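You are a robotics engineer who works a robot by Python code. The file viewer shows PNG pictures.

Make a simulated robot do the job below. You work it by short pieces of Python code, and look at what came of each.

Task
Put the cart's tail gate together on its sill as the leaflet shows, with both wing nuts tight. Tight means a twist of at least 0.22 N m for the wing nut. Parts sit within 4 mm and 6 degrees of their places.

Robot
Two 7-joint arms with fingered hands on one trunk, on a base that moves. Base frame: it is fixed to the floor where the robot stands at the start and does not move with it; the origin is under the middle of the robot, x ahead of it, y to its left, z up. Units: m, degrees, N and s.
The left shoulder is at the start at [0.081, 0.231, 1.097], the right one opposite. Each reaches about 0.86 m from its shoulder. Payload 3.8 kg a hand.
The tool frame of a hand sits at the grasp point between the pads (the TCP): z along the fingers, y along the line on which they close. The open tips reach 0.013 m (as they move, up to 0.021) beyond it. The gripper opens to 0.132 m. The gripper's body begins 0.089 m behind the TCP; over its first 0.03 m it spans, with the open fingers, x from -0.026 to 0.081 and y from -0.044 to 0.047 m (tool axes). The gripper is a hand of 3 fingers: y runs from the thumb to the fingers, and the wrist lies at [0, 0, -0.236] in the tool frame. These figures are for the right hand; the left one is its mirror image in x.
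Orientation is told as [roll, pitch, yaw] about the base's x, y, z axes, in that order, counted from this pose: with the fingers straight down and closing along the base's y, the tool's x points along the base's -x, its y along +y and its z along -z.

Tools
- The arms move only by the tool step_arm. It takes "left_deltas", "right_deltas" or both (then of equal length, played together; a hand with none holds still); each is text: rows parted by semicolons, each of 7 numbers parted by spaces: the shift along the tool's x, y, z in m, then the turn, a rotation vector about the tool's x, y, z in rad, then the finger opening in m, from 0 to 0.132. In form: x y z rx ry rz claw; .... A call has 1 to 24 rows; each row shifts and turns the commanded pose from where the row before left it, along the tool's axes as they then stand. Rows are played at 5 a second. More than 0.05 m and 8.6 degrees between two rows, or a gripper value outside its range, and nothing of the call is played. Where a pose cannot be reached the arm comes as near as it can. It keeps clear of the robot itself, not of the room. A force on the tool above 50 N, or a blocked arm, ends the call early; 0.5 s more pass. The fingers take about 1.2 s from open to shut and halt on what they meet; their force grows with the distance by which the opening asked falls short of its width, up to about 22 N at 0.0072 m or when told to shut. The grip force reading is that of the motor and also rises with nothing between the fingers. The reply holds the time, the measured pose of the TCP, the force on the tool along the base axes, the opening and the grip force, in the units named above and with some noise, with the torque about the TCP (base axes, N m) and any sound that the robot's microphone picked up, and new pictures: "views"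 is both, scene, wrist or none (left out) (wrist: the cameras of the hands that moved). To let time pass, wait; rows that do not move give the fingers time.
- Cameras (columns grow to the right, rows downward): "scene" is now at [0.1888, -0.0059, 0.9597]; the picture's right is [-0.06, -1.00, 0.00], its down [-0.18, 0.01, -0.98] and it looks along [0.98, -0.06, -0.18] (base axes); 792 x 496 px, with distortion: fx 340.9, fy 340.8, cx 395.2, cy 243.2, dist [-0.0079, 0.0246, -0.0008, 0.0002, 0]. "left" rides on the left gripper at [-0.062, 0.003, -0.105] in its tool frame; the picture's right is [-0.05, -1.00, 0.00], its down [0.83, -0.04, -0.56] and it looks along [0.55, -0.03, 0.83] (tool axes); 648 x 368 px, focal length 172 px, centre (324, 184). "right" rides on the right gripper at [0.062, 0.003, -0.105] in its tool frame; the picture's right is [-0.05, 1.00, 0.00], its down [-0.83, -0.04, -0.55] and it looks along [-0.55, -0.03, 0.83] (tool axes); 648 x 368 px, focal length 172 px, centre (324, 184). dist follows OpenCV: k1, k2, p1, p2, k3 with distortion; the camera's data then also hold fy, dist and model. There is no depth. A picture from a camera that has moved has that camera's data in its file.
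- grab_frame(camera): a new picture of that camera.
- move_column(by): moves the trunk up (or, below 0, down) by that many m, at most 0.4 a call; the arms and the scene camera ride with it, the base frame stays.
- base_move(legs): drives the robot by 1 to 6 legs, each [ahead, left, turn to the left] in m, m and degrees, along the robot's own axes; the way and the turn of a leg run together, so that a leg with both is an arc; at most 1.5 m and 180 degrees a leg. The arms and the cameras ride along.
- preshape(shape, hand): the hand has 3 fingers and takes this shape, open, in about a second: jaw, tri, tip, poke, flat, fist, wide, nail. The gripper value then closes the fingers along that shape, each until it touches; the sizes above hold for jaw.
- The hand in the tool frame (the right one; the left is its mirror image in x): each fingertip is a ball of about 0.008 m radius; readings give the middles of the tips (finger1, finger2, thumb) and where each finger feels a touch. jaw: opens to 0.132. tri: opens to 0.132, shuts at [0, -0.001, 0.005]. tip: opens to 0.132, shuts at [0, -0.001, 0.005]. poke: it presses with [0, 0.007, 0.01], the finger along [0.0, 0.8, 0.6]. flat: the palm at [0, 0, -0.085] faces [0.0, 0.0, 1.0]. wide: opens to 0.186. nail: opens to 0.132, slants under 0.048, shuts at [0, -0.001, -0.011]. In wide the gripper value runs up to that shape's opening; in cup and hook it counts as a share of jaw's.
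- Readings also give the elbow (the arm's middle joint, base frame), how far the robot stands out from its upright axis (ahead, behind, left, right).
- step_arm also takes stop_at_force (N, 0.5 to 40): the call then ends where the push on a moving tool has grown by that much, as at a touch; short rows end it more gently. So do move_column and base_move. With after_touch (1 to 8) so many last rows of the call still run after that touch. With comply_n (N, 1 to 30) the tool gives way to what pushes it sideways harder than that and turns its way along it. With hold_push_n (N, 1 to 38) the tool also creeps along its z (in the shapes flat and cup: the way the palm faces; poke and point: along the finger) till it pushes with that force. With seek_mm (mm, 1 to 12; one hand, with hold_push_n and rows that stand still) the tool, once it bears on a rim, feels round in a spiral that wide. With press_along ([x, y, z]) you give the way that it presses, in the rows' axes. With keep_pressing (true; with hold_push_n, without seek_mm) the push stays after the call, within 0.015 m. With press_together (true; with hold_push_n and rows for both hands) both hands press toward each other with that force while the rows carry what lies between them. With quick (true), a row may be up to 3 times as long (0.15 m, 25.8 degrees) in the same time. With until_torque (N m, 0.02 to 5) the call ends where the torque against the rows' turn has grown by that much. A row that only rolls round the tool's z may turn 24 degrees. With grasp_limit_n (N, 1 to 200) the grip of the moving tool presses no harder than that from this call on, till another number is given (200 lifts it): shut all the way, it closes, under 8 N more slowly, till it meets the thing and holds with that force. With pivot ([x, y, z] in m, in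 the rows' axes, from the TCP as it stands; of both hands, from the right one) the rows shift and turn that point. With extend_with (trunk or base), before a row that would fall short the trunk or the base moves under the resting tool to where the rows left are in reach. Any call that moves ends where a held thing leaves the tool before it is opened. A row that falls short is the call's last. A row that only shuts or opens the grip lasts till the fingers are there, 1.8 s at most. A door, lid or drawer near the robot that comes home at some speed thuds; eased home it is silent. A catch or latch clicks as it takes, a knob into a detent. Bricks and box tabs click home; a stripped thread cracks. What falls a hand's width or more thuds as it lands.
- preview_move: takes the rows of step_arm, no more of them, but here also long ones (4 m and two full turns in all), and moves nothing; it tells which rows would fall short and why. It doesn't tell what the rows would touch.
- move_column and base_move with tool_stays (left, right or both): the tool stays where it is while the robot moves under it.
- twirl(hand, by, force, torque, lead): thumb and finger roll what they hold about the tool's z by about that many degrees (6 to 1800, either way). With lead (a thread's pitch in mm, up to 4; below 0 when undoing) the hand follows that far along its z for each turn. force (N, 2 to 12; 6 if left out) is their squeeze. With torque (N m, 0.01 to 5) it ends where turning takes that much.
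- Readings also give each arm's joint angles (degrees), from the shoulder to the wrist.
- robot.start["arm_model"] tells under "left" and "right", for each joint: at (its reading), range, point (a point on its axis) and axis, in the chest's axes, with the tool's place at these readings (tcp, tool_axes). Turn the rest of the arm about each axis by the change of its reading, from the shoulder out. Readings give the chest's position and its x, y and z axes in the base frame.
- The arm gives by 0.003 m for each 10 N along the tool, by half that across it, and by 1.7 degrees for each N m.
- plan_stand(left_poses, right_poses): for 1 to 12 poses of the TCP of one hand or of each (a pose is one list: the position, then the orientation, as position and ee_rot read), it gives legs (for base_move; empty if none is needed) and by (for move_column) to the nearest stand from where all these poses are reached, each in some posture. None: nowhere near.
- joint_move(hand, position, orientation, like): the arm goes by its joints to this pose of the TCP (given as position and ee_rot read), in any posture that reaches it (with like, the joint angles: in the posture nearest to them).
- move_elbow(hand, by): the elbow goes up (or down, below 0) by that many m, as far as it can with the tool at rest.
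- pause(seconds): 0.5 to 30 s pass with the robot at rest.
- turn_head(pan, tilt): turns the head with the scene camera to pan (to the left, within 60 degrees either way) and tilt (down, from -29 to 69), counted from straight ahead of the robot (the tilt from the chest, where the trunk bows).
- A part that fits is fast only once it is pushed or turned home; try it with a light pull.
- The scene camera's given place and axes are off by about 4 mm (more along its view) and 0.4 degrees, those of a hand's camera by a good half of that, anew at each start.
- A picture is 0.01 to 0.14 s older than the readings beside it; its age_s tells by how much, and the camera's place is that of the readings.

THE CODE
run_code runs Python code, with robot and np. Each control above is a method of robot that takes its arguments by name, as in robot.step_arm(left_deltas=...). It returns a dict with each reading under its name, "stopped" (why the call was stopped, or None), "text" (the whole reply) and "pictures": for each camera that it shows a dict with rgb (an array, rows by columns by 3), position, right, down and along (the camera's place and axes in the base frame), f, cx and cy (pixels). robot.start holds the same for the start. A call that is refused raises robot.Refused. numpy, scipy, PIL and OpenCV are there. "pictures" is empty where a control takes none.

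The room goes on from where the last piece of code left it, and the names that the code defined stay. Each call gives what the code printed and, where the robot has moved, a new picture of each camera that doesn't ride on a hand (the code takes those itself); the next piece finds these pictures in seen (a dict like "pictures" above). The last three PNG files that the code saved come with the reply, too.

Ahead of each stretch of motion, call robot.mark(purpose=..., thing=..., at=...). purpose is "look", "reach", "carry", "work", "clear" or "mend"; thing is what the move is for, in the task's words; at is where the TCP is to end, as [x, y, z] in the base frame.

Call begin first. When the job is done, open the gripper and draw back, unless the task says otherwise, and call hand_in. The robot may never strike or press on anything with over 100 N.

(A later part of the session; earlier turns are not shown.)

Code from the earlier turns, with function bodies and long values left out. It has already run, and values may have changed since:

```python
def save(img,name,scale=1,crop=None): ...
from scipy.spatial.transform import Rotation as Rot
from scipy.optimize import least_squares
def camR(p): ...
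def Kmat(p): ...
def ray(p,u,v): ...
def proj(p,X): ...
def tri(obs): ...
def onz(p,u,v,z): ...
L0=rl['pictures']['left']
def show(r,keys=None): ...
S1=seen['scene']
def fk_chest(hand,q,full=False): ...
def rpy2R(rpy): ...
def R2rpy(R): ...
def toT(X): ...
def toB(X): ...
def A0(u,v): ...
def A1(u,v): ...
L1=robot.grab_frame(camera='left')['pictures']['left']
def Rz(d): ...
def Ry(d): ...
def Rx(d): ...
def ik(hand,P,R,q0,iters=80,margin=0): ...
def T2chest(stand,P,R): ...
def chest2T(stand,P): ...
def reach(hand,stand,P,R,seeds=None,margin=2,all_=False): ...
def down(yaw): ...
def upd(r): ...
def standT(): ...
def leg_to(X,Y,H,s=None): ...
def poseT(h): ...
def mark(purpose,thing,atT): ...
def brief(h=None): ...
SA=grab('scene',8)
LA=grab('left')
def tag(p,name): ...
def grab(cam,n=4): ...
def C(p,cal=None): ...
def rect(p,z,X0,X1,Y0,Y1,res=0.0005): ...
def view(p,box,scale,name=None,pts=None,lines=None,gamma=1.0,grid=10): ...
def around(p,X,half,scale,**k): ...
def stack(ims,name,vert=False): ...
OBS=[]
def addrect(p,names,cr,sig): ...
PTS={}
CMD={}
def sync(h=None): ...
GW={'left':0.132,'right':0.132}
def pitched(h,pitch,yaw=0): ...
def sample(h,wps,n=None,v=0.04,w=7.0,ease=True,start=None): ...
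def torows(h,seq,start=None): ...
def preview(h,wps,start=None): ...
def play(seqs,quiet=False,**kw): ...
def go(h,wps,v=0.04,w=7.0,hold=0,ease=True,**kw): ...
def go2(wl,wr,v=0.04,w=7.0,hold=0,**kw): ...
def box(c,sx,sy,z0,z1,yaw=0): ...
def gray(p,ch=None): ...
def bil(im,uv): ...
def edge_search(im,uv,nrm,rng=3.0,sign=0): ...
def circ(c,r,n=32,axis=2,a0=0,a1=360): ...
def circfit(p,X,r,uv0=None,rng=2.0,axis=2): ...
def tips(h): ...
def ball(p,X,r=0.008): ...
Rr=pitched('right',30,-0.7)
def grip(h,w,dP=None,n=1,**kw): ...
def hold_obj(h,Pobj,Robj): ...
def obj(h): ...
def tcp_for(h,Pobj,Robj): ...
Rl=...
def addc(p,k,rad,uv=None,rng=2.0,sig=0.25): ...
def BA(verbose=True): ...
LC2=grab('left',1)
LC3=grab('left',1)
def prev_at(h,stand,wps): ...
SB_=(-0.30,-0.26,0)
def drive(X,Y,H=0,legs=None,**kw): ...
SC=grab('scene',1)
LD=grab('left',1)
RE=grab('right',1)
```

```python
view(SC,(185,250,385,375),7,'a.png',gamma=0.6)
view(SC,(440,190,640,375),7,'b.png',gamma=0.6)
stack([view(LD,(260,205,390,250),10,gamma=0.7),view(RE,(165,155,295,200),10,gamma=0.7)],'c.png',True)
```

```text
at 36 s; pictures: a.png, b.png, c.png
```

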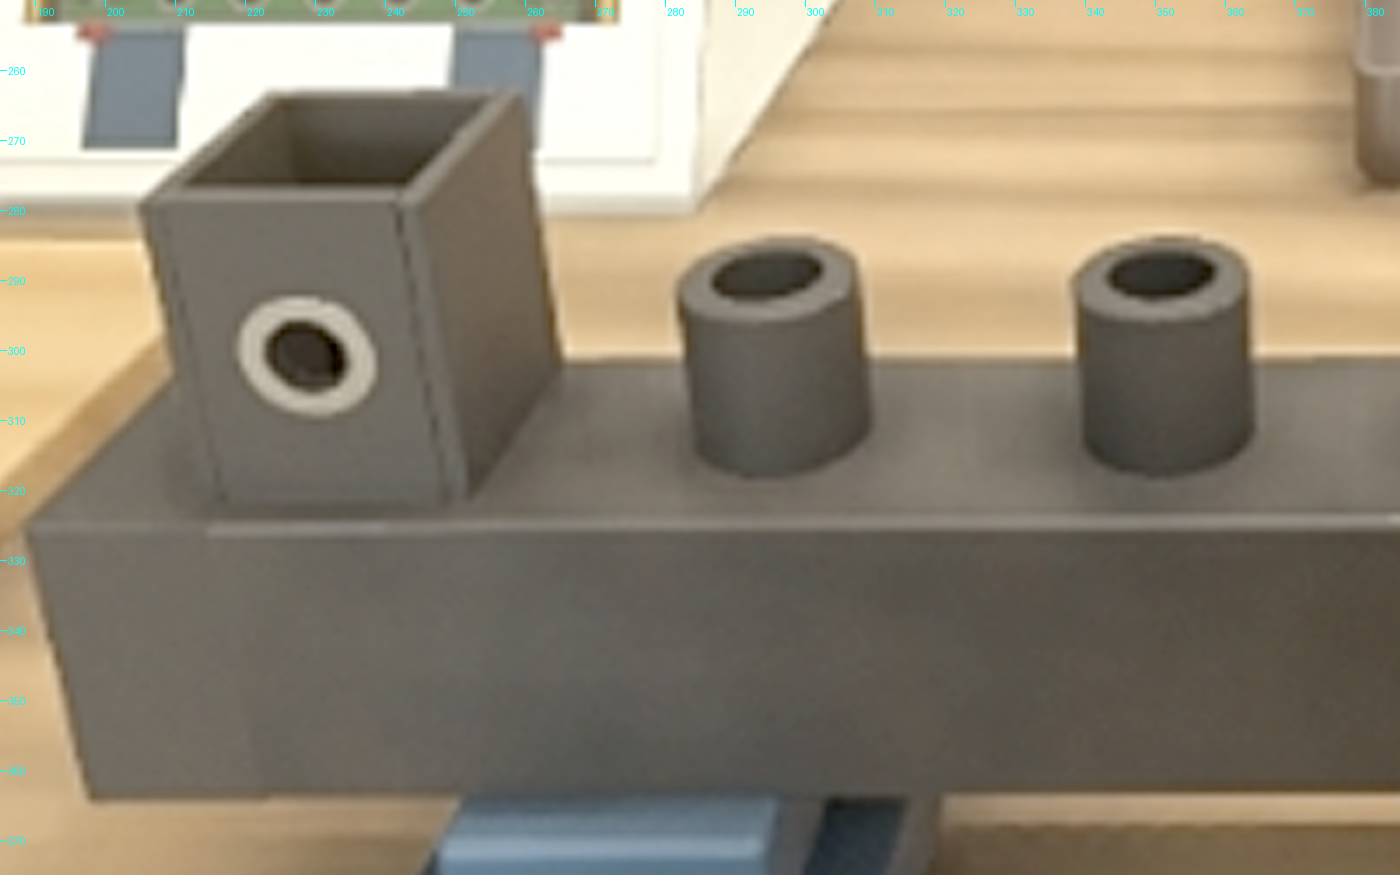

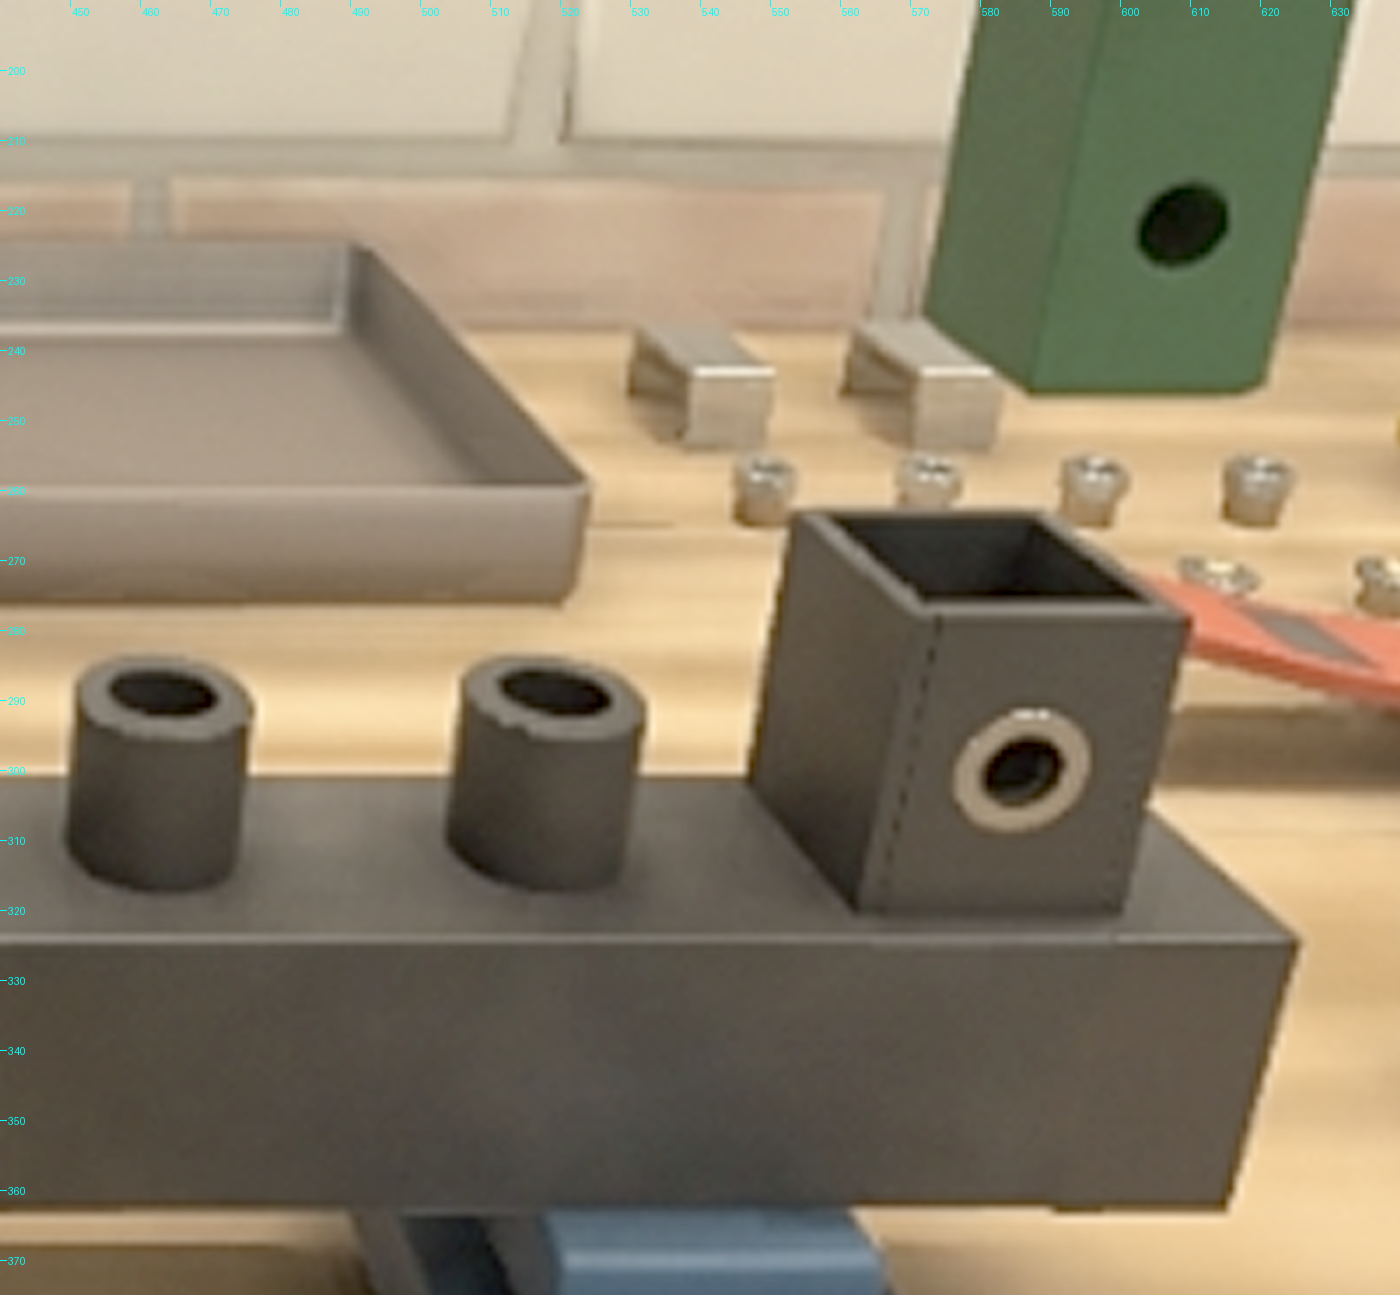

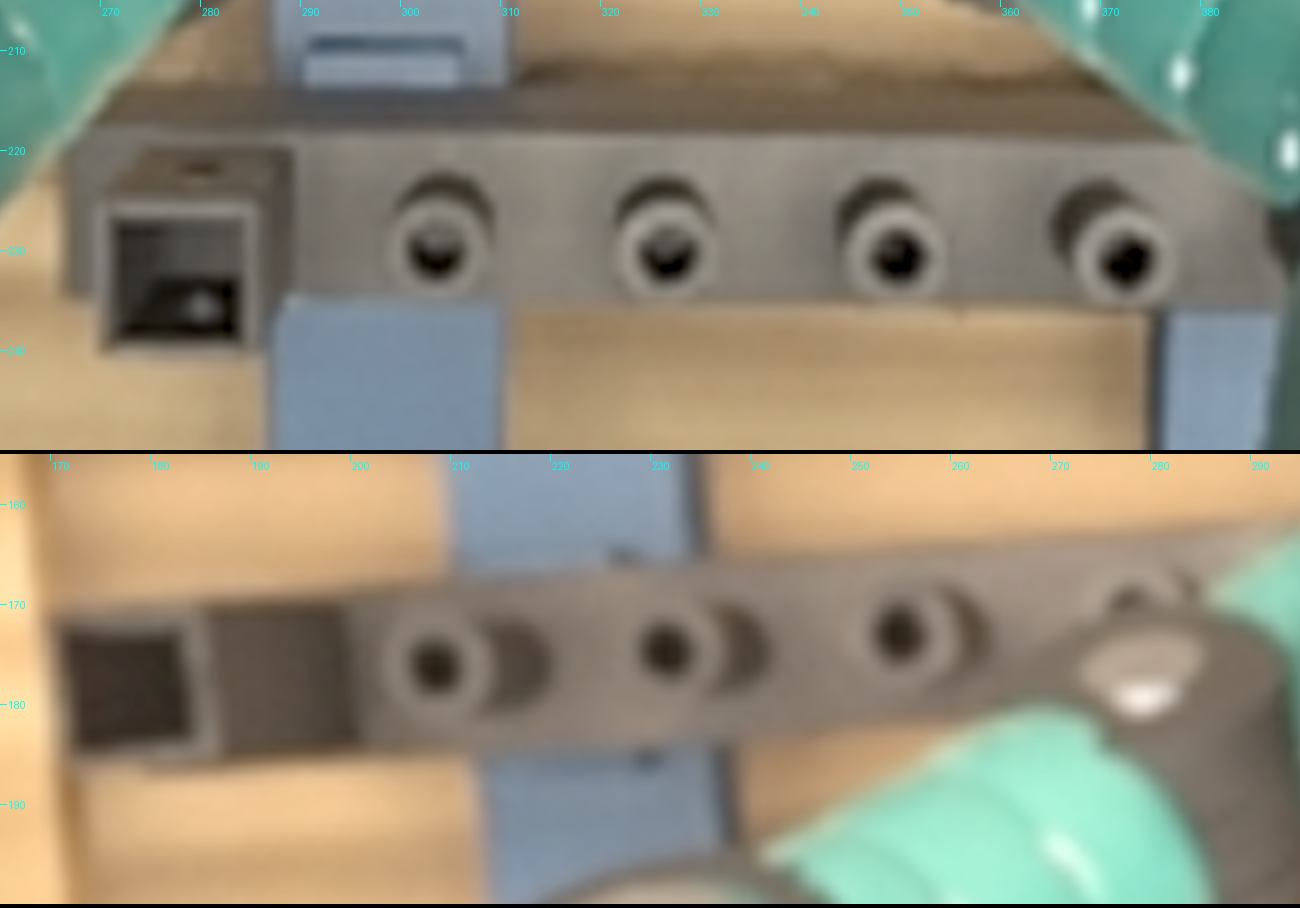

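```python
def addp(p,org,sc,d,sig=0.3,dy=0):
    for k,(u,v) in d.items(): OBS.append((k,p,org[0]+u/sc,org[1]+(v-dy)/sc,sig))
addp(SC,(185,250),7,dict(c0=(767,274),c1=(1161,274),pinL=(306,356),sLbl=(270,93),sLbr=(519,92),sLfr=(412,200),sLfl=(139,203)),0.25)
addp(SC,(440,190),7,dict(c3=(163,693),c4=(555,693),pinR=(1022,771),sRbl=(793,512),sRbr=(1045,512),sRfl=(917,615),sRfr=(1190,617)),0.25)
addp(LD,(260,205),10,dict(c0=(437,248),c1=(666,252),c2=(896,255),c3=(1125,258)),0.25)
addp(LD,(260,205),10,dict(sLbl=(101,200),sLbr=(259,200),sLfr=(259,353),sLfl=(101,351)),0.5)
addp(RE,(165,155),10,dict(c0=(436,665),c1=(666,650),c2=(900,636)),0.25,454)
addp(S1,(490,250),4,dict(pinL=(213-1.5,213-1.5),c0=(361-1.5,203-1.5),c1=(523-1.5,212-1.5),c2=(694-1.5,223-1.5),c3=(881-1.5,238-1.5),c4=(1082-1.5,253-1.5)),0.4)
PTS['c2']=tri([(C(o[1]),o[2],o[3]) for o in OBS if o[0]=='c2'])[0]
addc(SC,'c2',.0066,(407.3,289),1.5)
for k in('r0','r1','r2','r3','r4'): addc(LD,k,.0078 if k!='r0' else .0035)
for k in('r0','r1','r3','r4','r5','r6'): addc(RE,k,.0078 if k not in('r0','r6') else .0035)
for k in('r4','r5','r6'): addc(SC,k,.009 if k not in('r0','r6') else .005,rng=3) if proj(C(SC),PTS[k])[0,0]>8 else None
BA()
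for k,v in PTS.items():
    if k[0] in'cp' or k[:2] in('sL','sR'): print(k,v)
```

```text
scene c2 [407.13 289.1 ] 0.0066 0.08 pred d [ 0.8 -1.6]
left r0 [101.35 186.51] 0.0 0.52 pred d [ 0.8 -0.6]
left r1 [121.01 187.02] 0.0081 0.04 pred d [-0.8 -0.9]
left r2 [141.9  187.89] 0.0082 0.08 pred d [-0.6 -0.9]
left r3 [162.57 188.7 ] 0.0082 0.08 pred d [-0.5 -0.8]
left r4 [183.12 189.35] 0.0083 0.12 pred d [-0.4 -1. ]
right r0 [ 31.53 159.05] -0.0 0.49 pred d [1.2 0.6]
right r1 [ 51.9  157.81] 0.0074 0.08 pred d [2.4 0.3]
right r3 [ 88.95 155.74] 0.0072 0.08 pred d [1.9 0.1]
right r4 [107.71 154.84] 0.0073 0.05 pred d [1.7 0.2]
right r5 [126.6  153.78] 0.0072 0.09 pred d [1.5 0.1]
right r6 [145.61 152.82] 0.0033 0.14 pred d [1. 0.]
scene r4 [ 45.96 316.75] 0.0086 0.08 pred d [-0.2 -1.3]
scene r5 [ 92.11 316.55] 0.0085 0.1 pred d [ 0.1 -1.3]
scene r6 [137.58 316.59] 0.0046 0.1 pred d [ 0.4 -1.2]
scene 25 rms 0.26 pose [ 0.1 -0.2 -0.4] [-0.06  0.    0.01] []
scene 16 rms 0.09 pose [0.2 0.2 0.1] [ 0.03 -0.02 -0.03] []
left 17 rms 0.15 pose [0.2 0.3 0. ] [-0.01  0.02 -0.01] []
right 19 rms 0.34 pose [-0.1 -0.3  0.1] [-0.07 -0.03 -0.  ] []
right 12 rms 0.18 pose [ 0.   0.1 -0.1] [ 0.03 -0.02 -0.  ] []
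right 12 rms 0.16 pose [ 0.1  0.2 -0.1] [ 0.09 -0.04 -0.01] []
right 8 rms 0.18 pose [-0.8  0.2  0.6] [-0.    0.04 -0.03] []
right 2 rms 0.17 pose [ 0.6 -0.3 -0.1] [ 0.   -0.07  0.01] []
left 6 rms 0.12 pose [ 0.5 -0.7 -0. ] [-0.05 -0.04  0.  ] []
right 6 rms 0.09 pose [ 0.1  0.  -0.1] [ 0.   -0.03  0.03] []
left 1 rms 0.05 pose [-0.6  0.1  0. ] [0.01 0.02 0.  ] []
scene 13 rms 0.05 pose [-0.2  0.1  0.3] [0.03 0.01 0.03] []
left 13 rms 0.37 pose [ 0.   0.3 -0. ] [ 0.07 -0.02  0.01] ['r0']
right 9 rms 0.26 pose [ 0.1 -0.1 -0.2] [-0.03  0.09 -0.03] ['r0']
scene [ 0.8  3.4 -3.7] [-0.02 -0.12  0.07] sd [0.7 1.4 0.8] [0.14 0.08 0.08]
left [ 1.7  0.5 -0.1] [ 0.08 -0.14  0.02] sd [0.6 0.8 1.1] [0.1  0.07 0.08]
right [ 0.2 -0.7  1.1] [ 0.16 -0.35 -0.26] sd [0.5 0.7 1.3] [0.08 0.06 0.07]
c2 [ 0.1612 -0.2616  0.9453]
c0 [ 0.1605 -0.1658  0.9451]
c1 [ 0.1609 -0.2137  0.9452]
c3 [ 0.1617 -0.3097  0.9452]
c4 [ 0.1634 -0.3582  0.9445]
pinL [ 0.1432 -0.1173  0.9434]
sLbl [ 0.1747 -0.1014  0.9626]
sLbr [ 0.1755 -0.1322  0.9626]
sLfl [ 0.1442 -0.1012  0.9623]
sLfr [ 0.1445 -0.1319  0.9626]
at 36 s; pictures: none, as the robot has not moved
```

```python
OBS[:]=[o for o in OBS if not(o[0]=='r0' and (o[1] is LD or o[1] is RE))]
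BA(False)
def ob(k,p): return [o for o in OBS if o[0]==k and o[1] is p][0][2:4]
zt=np.mean([PTS[k][2] for k in('sLbl','sLbr','sLfl','sLfr')]);print('zt',zt)
for s in 'LR':
    c_=np.array([onz(C(SC),*ob('s'+s+k,SC),zt) for k in('bl','br','fr','fl')]);print(c_,c_.mean(0))
for k in range(5): print(onz(C(SC),*ob('c%d'%k,SC),PTS['c1'][2]))
def seg(a,b,n=12,m=0.08): return np.array(a)+np.linspace(m,1-m,n)[:,None]*(np.array(b)-np.array(a))
def fit_edges(model,x0,sig0,pics,rngs=(6,3,2,1.5,1.25),extra=None,wmin=12,verbose=True,sigpx=0.3):
    "model(x,p)-> list of point arrays (polylines); the lists must keep their length"
    x=np.array(x0,float);x0=np.array(x0,float);sig0=np.array(sig0,float);cams=[C(p) for p in pics];ims=[gray(p) for p in pics]
    for rng in rngs:
        T=[]
        for p,c,im in zip(pics,cams,ims):
            uv=[proj(c,L) for L in model(x,p)]; tg=np.vstack([np.gradient(u,axis=0) for u in uv]);uv=np.vstack(uv)
            nr=np.c_[tg[:,1],-tg[:,0]];nr/=np.linalg.norm(nr,axis=1)[:,None]+1e-9
            r_=rng if p['name']=='scene' else max(1.25,rng*0.6)
            d,w=edge_search(im,uv,nr,r_); H,W=im.shape[:2]
            ok=(w>wmin)&(np.abs(d)<r_-0.2)&(uv[:,0]>3)&(uv[:,0]<W-4)&(uv[:,1]>3)&(uv[:,1]<H-4)
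            T.append((uv+d[:,None]*nr,nr,ok))
        def f(x,split=False):
            res=[]
            for p,c,(t,nr,ok) in zip(pics,cams,T):
                e=((proj(c,np.vstack(model(x,p)))-t)*nr).sum(1)[ok]
                if split: print('  ',p['name'],ok.sum(),'of',len(ok),'med',np.median(np.abs(e)).round(2) if len(e) else None)
                z=e/max(sigpx,rng/6); res.append(np.sign(z)*np.sqrt(np.log1p(z*z)))
            res.append((x-x0)/sig0)
            if extra: res.append(extra(x))
            return np.concatenate(res)
        s=least_squares(f,x,x_scale=sig0,diff_step=None,max_nfev=15);x=s.x
    if verbose: f(x,True)
    return x,np.sqrt(np.diag(np.linalg.inv(s.jac.T@s.jac)))
PW,PL=0.024,0.2
def post_R(x): return Rx(x[3])@Ry(x[4])@Rz(x[5])
def post_edges(P,R,cam,zr=((0.004,0.094),(0.106,0.17)),w=PW,hz=0.0205,hr=0.0046,bottom=True,hole=True,ref=None):
    P0,R0_=ref or (P,R); c=R0_.T@(cam-P0); h=w/2; E=[]
    vx=[sx*c[0]>h for sx in(-1,1)];vy=[sy*c[1]>h for sy in(-1,1)]
    for i,sx in enumerate((-1,1)):
        for j,sy in enumerate((-1,1)):
            if vx[i] or vy[j]:
                if vx[i] and vy[j]: continue
                for a,b in zr: E.append(seg([sx*h,sy*h,a],[sx*h,sy*h,b],14,0.02))
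    if bottom:
        for i,sx in enumerate((-1,1)):
            if vx[i]: E.append(seg([sx*h,-h,0.0012],[sx*h,h,0.0012],8,0.2))
        for j,sy in enumerate((-1,1)):
            if vy[j]: E.append(seg([-h,sy*h,0.0012],[h,sy*h,0.0012],8,0.2))
    if hole and c[0]<-0.1: E.append(circ([-h,0,hz],hr,20,0))
    return [e@R.T+P for e in E]
def stud_in_hand(h,p):
    P,R=obj(h); X=P+R@[0,0,0.2243]; u,_,e=circfit(p,X,.0032,None,6); o,d=ray(C(p),*u); return o+d*((X-o)@d)
def fit_post(h,pics,own,free=False,**kw):
    P,R=obj(h); e=Rot.from_matrix(R).as_euler('XYZ',degrees=True); S=stud_in_hand(h,own)
    mdl=lambda x,p: post_edges(x[:3],post_R(x),C(p)['position'],ref=(P,R),w=x[6],hz=x[7],hr=x[8],**kw)
    x,sd=fit_edges(mdl,np.r_[P,e,PD],[.01,.01,.002,3,3,2]+([.001,.002,.001] if free else [1e-5]*3),pics,extra=lambda x:(x[:3]+post_R(x)@[0,0,0.2243]-S)/[.001,.001,.002],rngs=(9,6,3,2,1.5,1.25))
    print(h,'post',x,'sd',sd[:6],'stud resid',(x[:3]+post_R(x)@[0,0,0.2243]-S)*1000,'expected',P); return x,mdl
PD=[0.024,0.0205,0.0046]
xl,ml=fit_post('left',[SC,RE],LD,True)
xr,mr=fit_post('right',[SC,LD],RE,True)
stack([view(SC,(310,30,380,215),5,lines=ml(xl,SC)),view(SC,(565,60,690,255),5,lines=mr(xr,SC))],'a.png')
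stack([view(RE,(70,20,220,120),6,lines=ml(xl,RE)),view(LD,(430,230,580,330),6,lines=mr(xr,LD))],'b.png',True)
```

```text
zt 0.9626347053375214
[[ 0.1757 -0.1011  0.9626]
 [ 0.1763 -0.1321  0.9626]
 [ 0.1453 -0.1317  0.9626]
 [ 0.1442 -0.1014  0.9626]] [ 0.1604 -0.1166  0.9626]
[[ 0.1783 -0.3913  0.9626]
 [ 0.1785 -0.423   0.9626]
 [ 0.1482 -0.4233  0.9626]
 [ 0.1485 -0.3925  0.9626]] [ 0.1634 -0.4075  0.9626]
[ 0.1607 -0.166   0.9453]
[ 0.1612 -0.214   0.9453]
[ 0.1616 -0.2621  0.9453]
[ 0.1621 -0.3101  0.9453]
[ 0.1624 -0.3581  0.9453]
   scene 90 of 92 med 0.15
   right 77 of 92 med 0.1
left post [ 0.2822 -0.1957  0.9932  0.082  -0.0882 -2.7985  0.0243  0.0207  0.0047] sd [0.0001 0.0001 0.0001 0.0549 0.0705 0.2644] stud resid [-0.5044  0.3455 -1.588 ] expected [ 0.2822 -0.1957  0.9948]
   scene 86 of 92 med 0.09
   left 46 of 72 med 0.2
right post [ 0.1542 -0.4086  0.9907 -0.6011 -0.233  -0.5554  0.0248  0.0203  0.0046] sd [0.0002 0.0001 0.0001 0.058  0.0819 0.426 ] stud resid [-0.0298 -0.3927 -2.863 ] expected [ 0.1557 -0.4056  0.9935]
at 36 s; pictures: a.png, b.png
```

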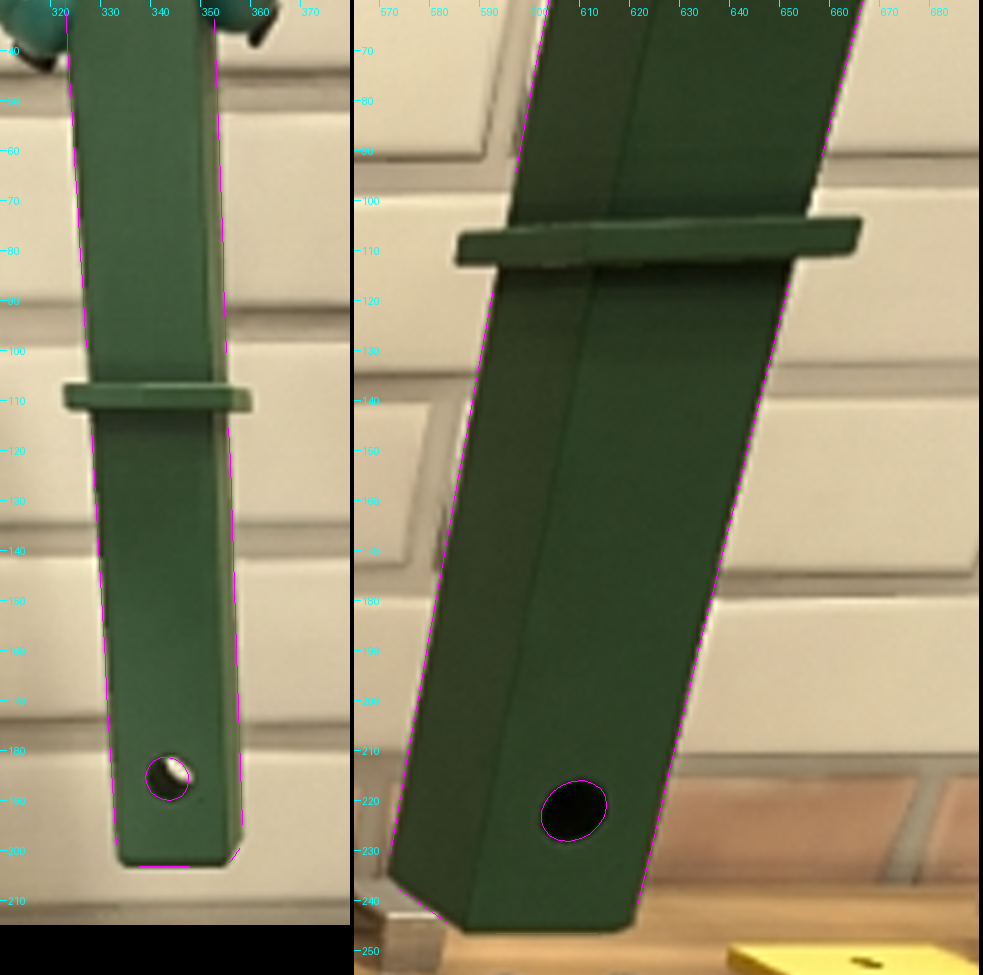

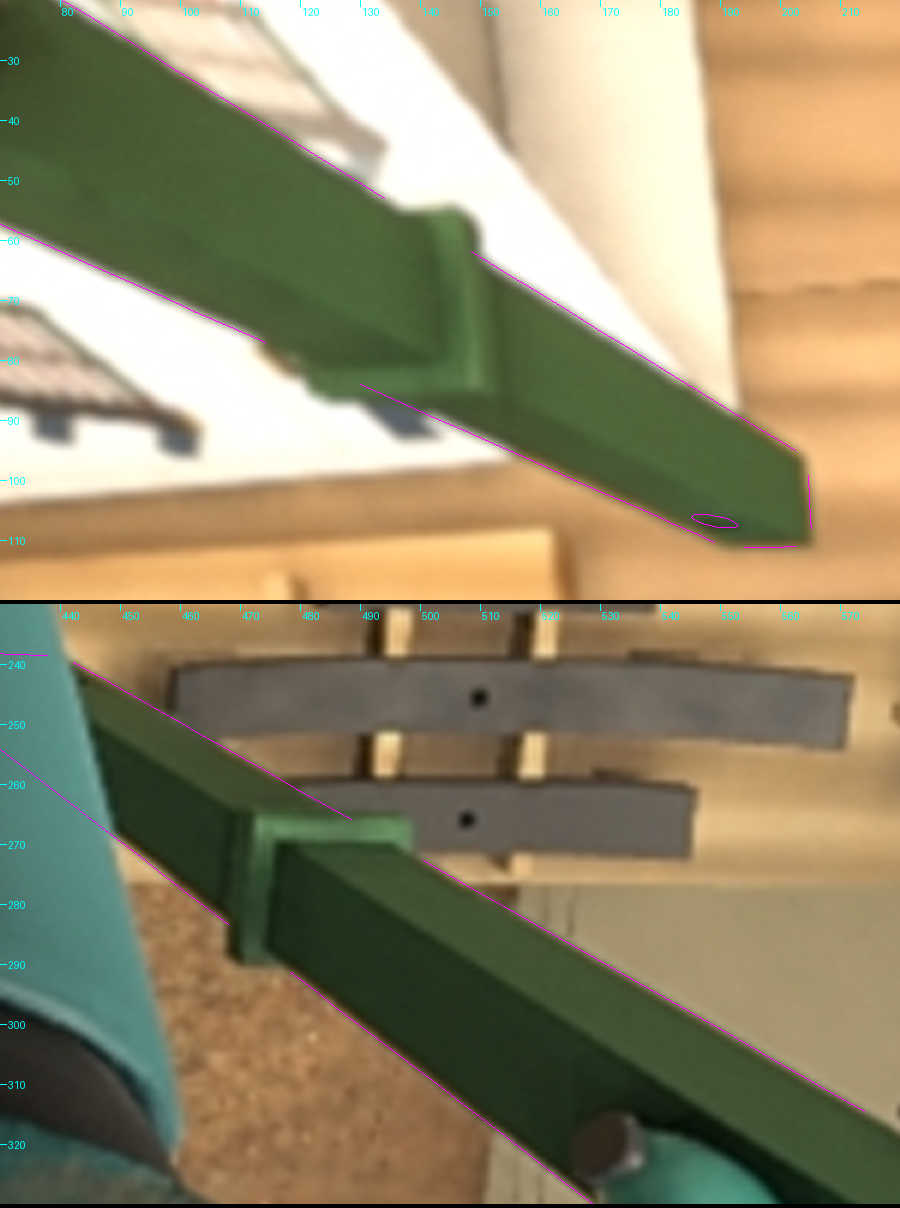

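```python
PD=[0.025,0.0205,0.0046]
SILL=dict(c=np.array([0.1616,-0.2621,0.]),yaw=0.55)
def sillP(y,z,x=0.): return SILL['c']+Rz(SILL['yaw'])@[x,y,z]
ZS=0.9226
def fit_post(h,pics,own,**kw):
    P,R=obj(h); e=Rot.from_matrix(R).as_euler('XYZ',degrees=True)
    def mdl(x,p):
        if p is own:
            q=np.array([[-1,-1],[1,-1],[1,1],[-1,1],[-1,-1]])*0.0125
            E=[seg([*q[i],0.1968],[*q[i+1],0.1968],8,0.15) for i in range(4)]+[circ([0,0,0.2243],0.0032,16)]
            return [a@post_R(x).T+x[:3] for a in E]
        return post_edges(x[:3],post_R(x),C(p)['position'],ref=(P,R),w=PD[0],hz=PD[1],hr=PD[2],**kw)
    x,sd=fit_edges(mdl,np.r_[P,e],[.01,.01,.002,3,3,2],pics+[own],rngs=(9,6,3,2,1.5,1.25))
    print(h,'post',x,'expected',P,e); return x,mdl
xl,ml=fit_post('left',[SC,RE],LD);xr,mr=fit_post('right',[SC,LD],RE)
hold_obj('left',xl[:3],post_R(xl));hold_obj('right',xr[:3],post_R(xr))
stack([view(LD,(290,140,360,210),7,lines=ml(xl,LD)),view(RE,(290,140,360,210),7,lines=mr(xr,RE))],'b.png')
Rs=Rz(SILL['yaw'])
tl=tcp_for('left',sillP(0.1455,0.9675),Rs);tr=tcp_for('right',sillP(-0.1455,0.9675),Rs);print(tl[0],R2rpy(tl[1]),tr[0],R2rpy(tr[1]))
mark('carry','posts',tr[0])
r=go2([(tl[0]+[0.015,-0.01,0.02],tl[1]),tl],[(tr[0]+[0,0,0.012],tr[1]),tr],v=0.025,hold=1)
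SD=grab('scene',1);LE=grab('left',1);RF=grab('right',1)
xl,ml=fit_post('left',[SD,RF],LE);xr,mr=fit_post('right',[SD,LE],RF)
print('targets',sillP(0.1455,0.9675),sillP(-0.1455,0.9675))
def sock(s): return box(sillP(s*0.1455,0),.0307,.0307,0.9626,0.9626,SILL['yaw'])[:1]
stack([view(SD,(170,200,290,330),5,lines=ml(xl,SD)+sock(1),gamma=.7),view(SD,(530,200,650,330),5,lines=mr(xr,SD)+sock(-1),gamma=.7)],'a.png')
stack([around(RF,xl[:3],(50,35),7,lines=ml(xl,RF)+sock(1),gamma=.7),around(LE,xr[:3],(50,35),7,lines=mr(xr,LE)+sock(-1),gamma=.7)],'c.png')
```

```text
scene 90 of 92 med 0.2
   right 71 of 92 med 0.3
   left 47 of 48 med 0.25
left post [ 0.2827 -0.1955  0.9934  0.2497 -0.0929 -0.8638] expected [ 0.2822 -0.1957  0.9948] [-0.0869  0.0013 -0.7495]
   scene 86 of 92 med 0.14
   left 46 of 72 med 0.28
   right 46 of 48 med 0.21
right post [ 0.1544 -0.409   0.9906 -0.8057 -0.2976 -1.8755] expected [ 0.1557 -0.4056  0.9935] [ 0.2579 -0.2028 -0.85  ]
[ 0.1596 -0.1165  1.1455] [ -0.2887 -29.6103   0.7568] [ 0.1619 -0.4069  1.1466] [  -1.0232   29.6894 -178.736 ]
left_touch: [[-0.0109, 0.0127, 0.0045], [0.0117, 0.0133, 0.0047], [-0.0002, -0.0135, 0.0048]] | right_touch: [[0.0119, 0.0132, 0.0039], [-0.0121, 0.0136, 0.0044], [0.0002, -0.0117, 0.0041]] | left joints allow a turn about the tool's z of: [160.0, -180.0] | right joints allow a turn about the tool's z of: [10.0, -330.0]
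t 38.7 stopped None stand [-0.2976 -0.2538  0.3   ]
left [ 0.1615 -0.1155  1.1443] rpy [  0.  -29.6   0.4] z [ 0.4939  0.0034 -0.8695] F [ 0.   0.  -2.6] M [0.   0.   0.01] w 0.0202 g 21.6 q [128.  67. -95. 120. -88.  73. -10.]
   err mm [ 1.9588  0.9881 -1.2321] deg [ 0.2509  0.0129 -0.2142]
t 38.7 stopped None stand [-0.2976 -0.2538  0.3   ]
right [ 0.1623 -0.4064  1.147 ] rpy [  -0.8   29.8 -178.5] z [ 0.4964  0.027  -0.8677] F [-0.4938  0.276  -3.3   ] M [0.0015 0.0316 0.01  ] w 0.0215 g 22.1 q [ 147.   67. -121.  121.   99.  -56.  163.]
   err mm [0.3392 0.556  0.3511] deg [-0.1911 -0.1153  0.1253]
   scene 86 of 92 med 0.11
   right 58 of 64 med 0.65
   left 46 of 48 med 0.21
left post [ 0.1642 -0.1139  0.9657  0.3737 -0.8384  1.0568] expected [ 0.1621 -0.1148  0.9663] [0.2509 0.0124 0.3358]
   scene 88 of 92 med 0.14
   left 56 of 64 med 0.26
   right 45 of 48 med 0.16
right post [ 0.1634 -0.4075  0.9671  0.0761  0.0235  1.0054] expected [ 0.1637 -0.4076  0.9679] [-0.1909 -0.1155  0.6751]
targets [ 0.1602 -0.1166  0.9675] [ 0.163  -0.4076  0.9675]
at 39 s; pictures: scene, b.png, a.png, c.png
```

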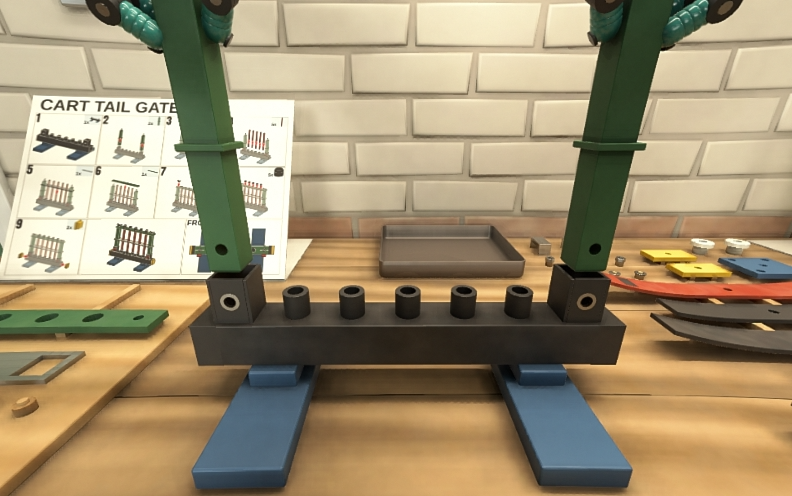

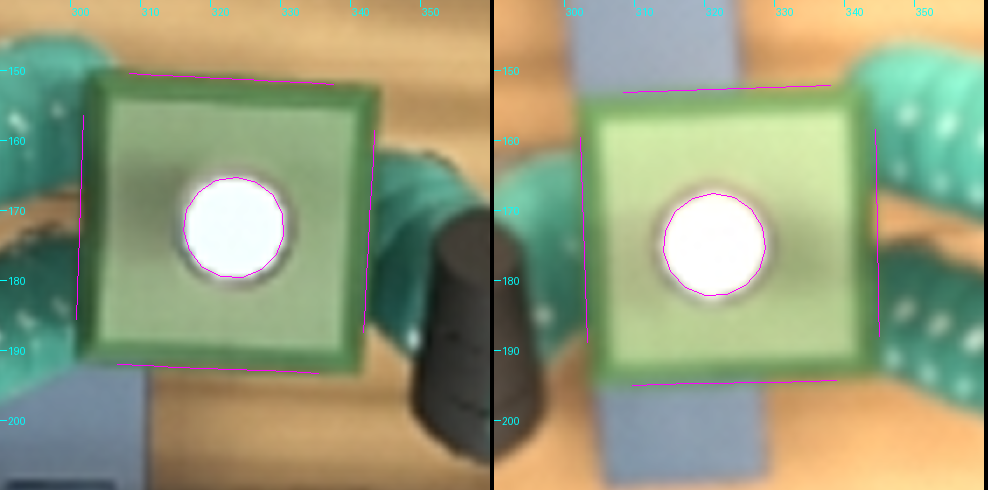

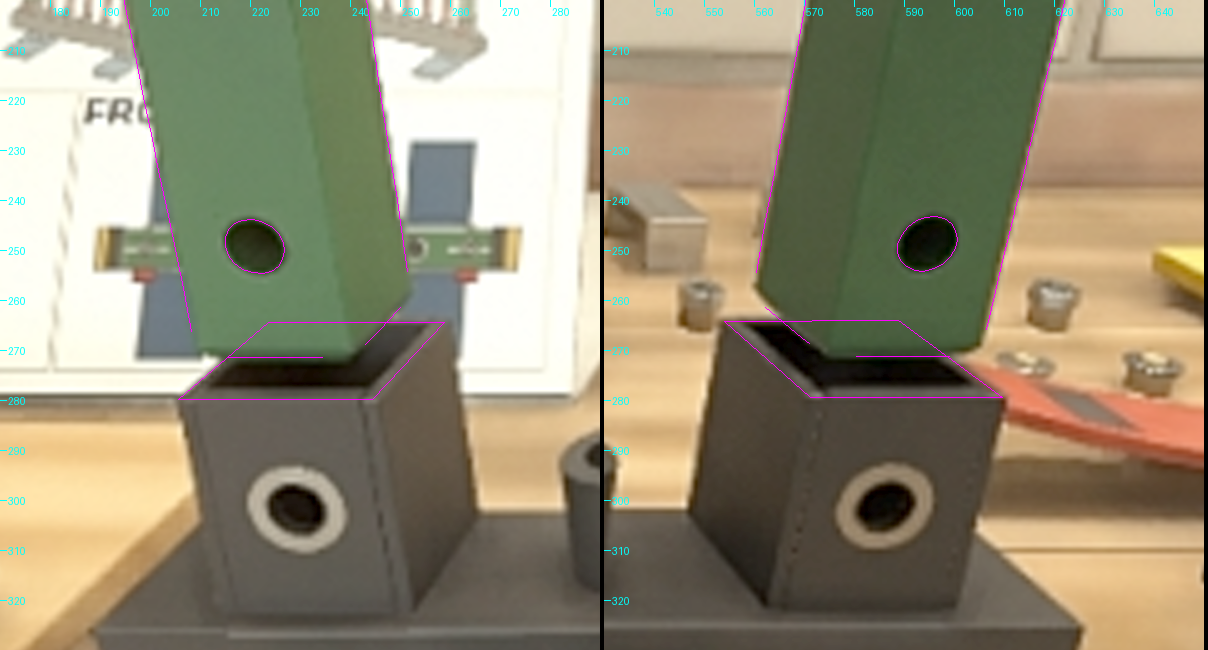

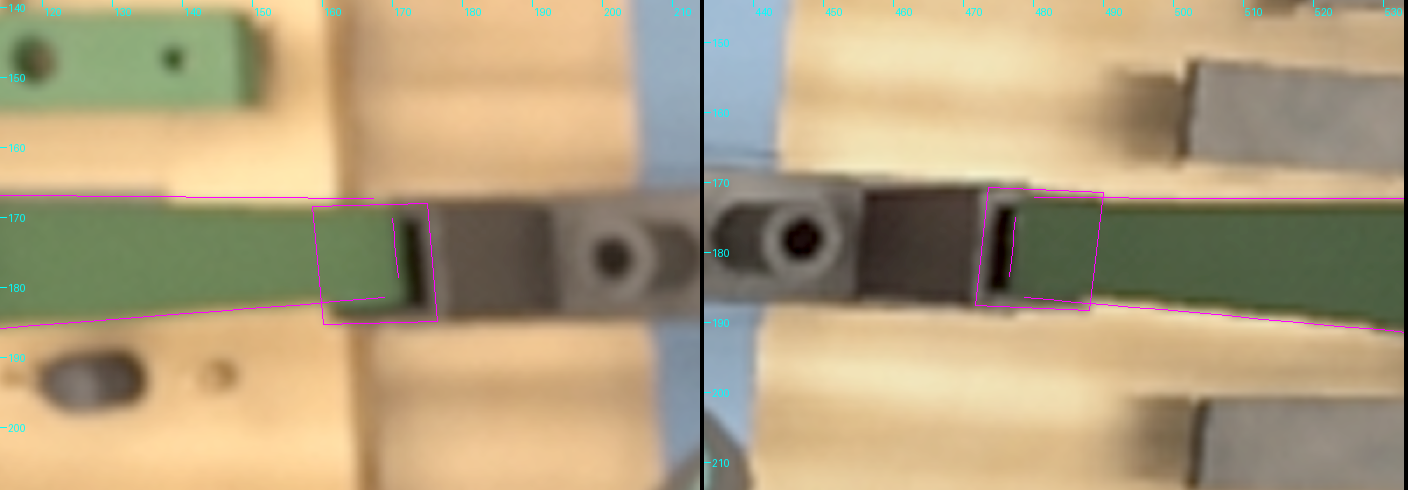

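```python
mark('work','posts',CMD['right'][0]+[0,0,-0.045])
pl=CMD['left'][0]+[-0.0012,-0.001,0];pr=CMD['right'][0]+[-0.0003,0,0]
sl=[(pl+[0,0,-d],CMD['left'][1],0) for d in np.r_[0.001,np.arange(0.004,0.0481,0.004)]]
sr=[(pr+[0,0,-d],CMD['right'][1],0) for d in np.r_[0.001,np.arange(0.004,0.0481,0.004)]]
r=play({'left':sl,'right':sr},stop_at_force=7)
print(obj('left')[0],obj('right')[0])
SE=grab('scene',1)
stack([view(SE,(170,200,290,330),5,gamma=.7),view(SE,(530,200,650,330),5,gamma=.7)],'a.png')
```

```text
left_touch: [[-0.0106, 0.0122, 0.0049], [0.0122, 0.0134, 0.005], [0.0001, -0.0135, 0.0036]] | right_touch: [[0.0118, 0.0129, 0.0037], [-0.012, 0.0125, 0.0043], [-0.0002, -0.0121, 0.0045]] | left joints allow a turn about the tool's z of: [160.0, -170.0] | right joints allow a turn about the tool's z of: [0.0, -340.0] | stopped in row 13 (left hand): the force on the tool changed by as much as was asked; the commanded pose now lies on the row's line, as far along as the tool got
t 42.1 stopped stopped in row 13 (left hand): the force on the tool changed by as much as was asked; the commanded pose now lies on the row's line, as far along as the tool got stand [-0.2976 -0.2538  0.3   ]
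left [ 0.1585 -0.1175  1.1017] rpy [ -0.1 -29.9   0.4] z [ 0.4985  0.0017 -0.8669] F [ 1.4269 -0.6355 -0.2   ] M [ 0.0123 -0.0069 -0.01  ] w 0.0204 g 22.2 q [124.  66. -97. 124. -95.  70.  -4.]
   err mm [0. 0. 0.] deg [0. 0. 0.]
t 42.1 stopped stopped in row 13 (left hand): the force on the tool changed by as much as was asked; the commanded pose now lies on the row's line, as far along as the tool got stand [-0.2976 -0.2538  0.3   ]
right [ 0.1621 -0.4062  1.1009] rpy [  -0.8   29.7 -178.5] z [ 0.4949  0.0269 -0.8685] F [ 0.2178 -0.7698 -0.3   ] M [-0.0069 -0.0123  0.    ] w 0.0215 g 22.0 q [ 143.   66. -123.  124.   91.  -52.  170.]
   err mm [0. 0. 0.] deg [0. 0. 0.]
[ 0.16   -0.1171  0.9237] [ 0.1632 -0.4075  0.9218]
at 42 s; pictures: scene, a.png
```

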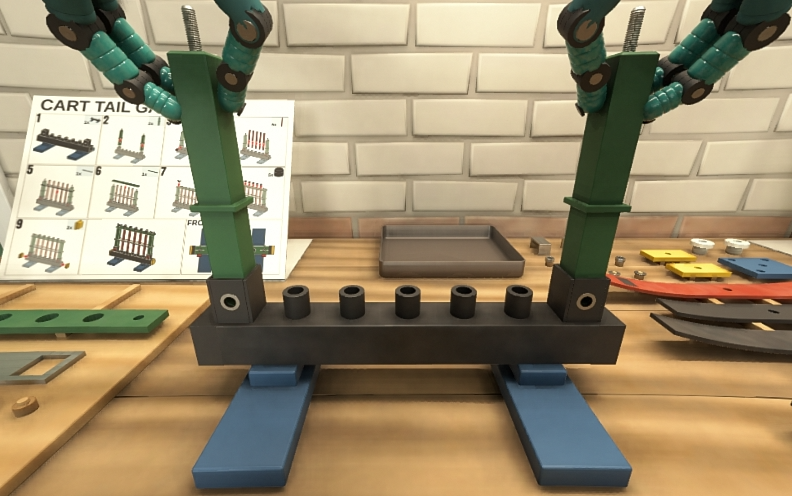

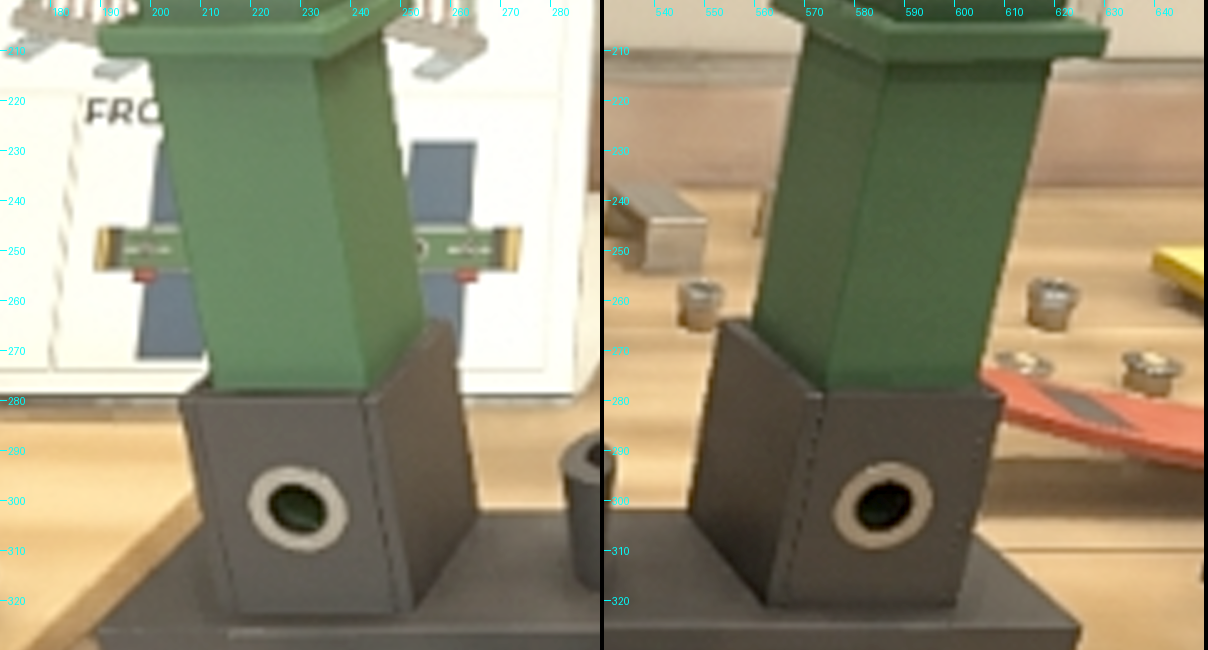

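```python
stack([view(SA,(650,370,792,485),5),view(S1,(335,330,425,400),7)],'a.png')
stack([view(LE,(140,180,260,290),6),view(RF,(60,180,180,260),6)],'b.png')
Hl=pitched('left',90,0.55);Hr=pitched('right',90,0.55)
for st in [(-0.30,-0.254,0),(-0.34,-0.26,0),(-0.38,-0.26,0)]:
    print(st)
    prev_at('left',st,[((0.06,-0.10,1.15),pitched('left',20)),((0.05,-0.1,1.0),pitched('left',50)),((0.07,-0.117,0.9434),Hl),((0.13,-0.117,0.9434),Hl)])
    prev_at('right',st,[((0.06,-0.41,1.15),pitched('right',20)),((0.05,-0.41,1.0),pitched('right',50)),((0.07,-0.408,0.9434),Hr),((0.13,-0.408,0.9434),Hr)])
for st in [(-0.30,-0.12,0),(-0.30,-0.05,0),(-0.34,-0.0,0)]:
    print(st)
    prev_at('left',st,[((0.05,st[1]+0.3,1.05),pitched('left',0)),((0.05,0.107,0.97),pitched('left',0)),((0.05,0.107,0.91),pitched('left',0))])
    prev_at('right',st,[((0.05,st[1]-0.15,1.05),pitched('right',0)),((0.05,0.045,0.97),pitched('right',0)),((0.05,0.045,0.91),pitched('right',0))])
```

```text
(-0.3, -0.254, 0)
left hand would fall short: row 2, 3, 4 (row 2: joint 4 at its end (1 is at the shoulder); short by 0.099 m and 20.0 degrees; another posture of the arm reaches the last pose; with extend_with the robot looks for a place from which the rows are in reach)
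right hand would fall short: row 2, 3, 4 (row 2: joint 1, 7 at its end (1 is at the shoulder); short by 0.119 m and 23.0 degrees; another posture of the arm reaches the last pose; with extend_with the robot looks for a place from which the rows are in reach)
(-0.34, -0.26, 0)
left hand would fall short: row 2, 3, 4 (row 2: joint 3, 4 at its end (1 is at the shoulder); short by 0.057 m and 12.0 degrees; another posture of the arm reaches the last pose; with extend_with the robot looks for a place from which the rows are in reach)
right hand would fall short: row 2, 3, 4 (row 2: joint 1, 3, 7 at its end (1 is at the shoulder); short by 0.11 m and 22.0 degrees; another posture of the arm reaches the last pose; with extend_with the robot looks for a place from which the rows are in reach)
(-0.38, -0.26, 0)
left hand would fall short: row 3, 4 (row 3: joint 3, 5, 6 at its end (1 is at the shoulder); short by 0.013 m and 8.0 degrees; another posture of the arm reaches the last pose; with extend_with the robot looks for a place from which the rows are in reach)
every row is in reach
(-0.3, -0.12, 0)
every row is in reach
right hand would fall short: row 2, 3 (row 2: the arm would meet the other arm; short by 0.099 m and 0.0 degrees; another posture of the arm reaches the last pose; with extend_with the robot looks for a place from which the rows are in reach)
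(-0.3, -0.05, 0)
every row is in reach
right hand would fall short: row 2, 3 (row 2: the arm would meet the other arm; short by 0.022 m and 0.0 degrees; another posture of the arm reaches the last pose; with extend_with the robot looks for a place from which the rows are in reach)
(-0.34, -0.0, 0)
every row is in reach
every row is in reach
at 42 s; pictures: scene, a.png, b.png
```

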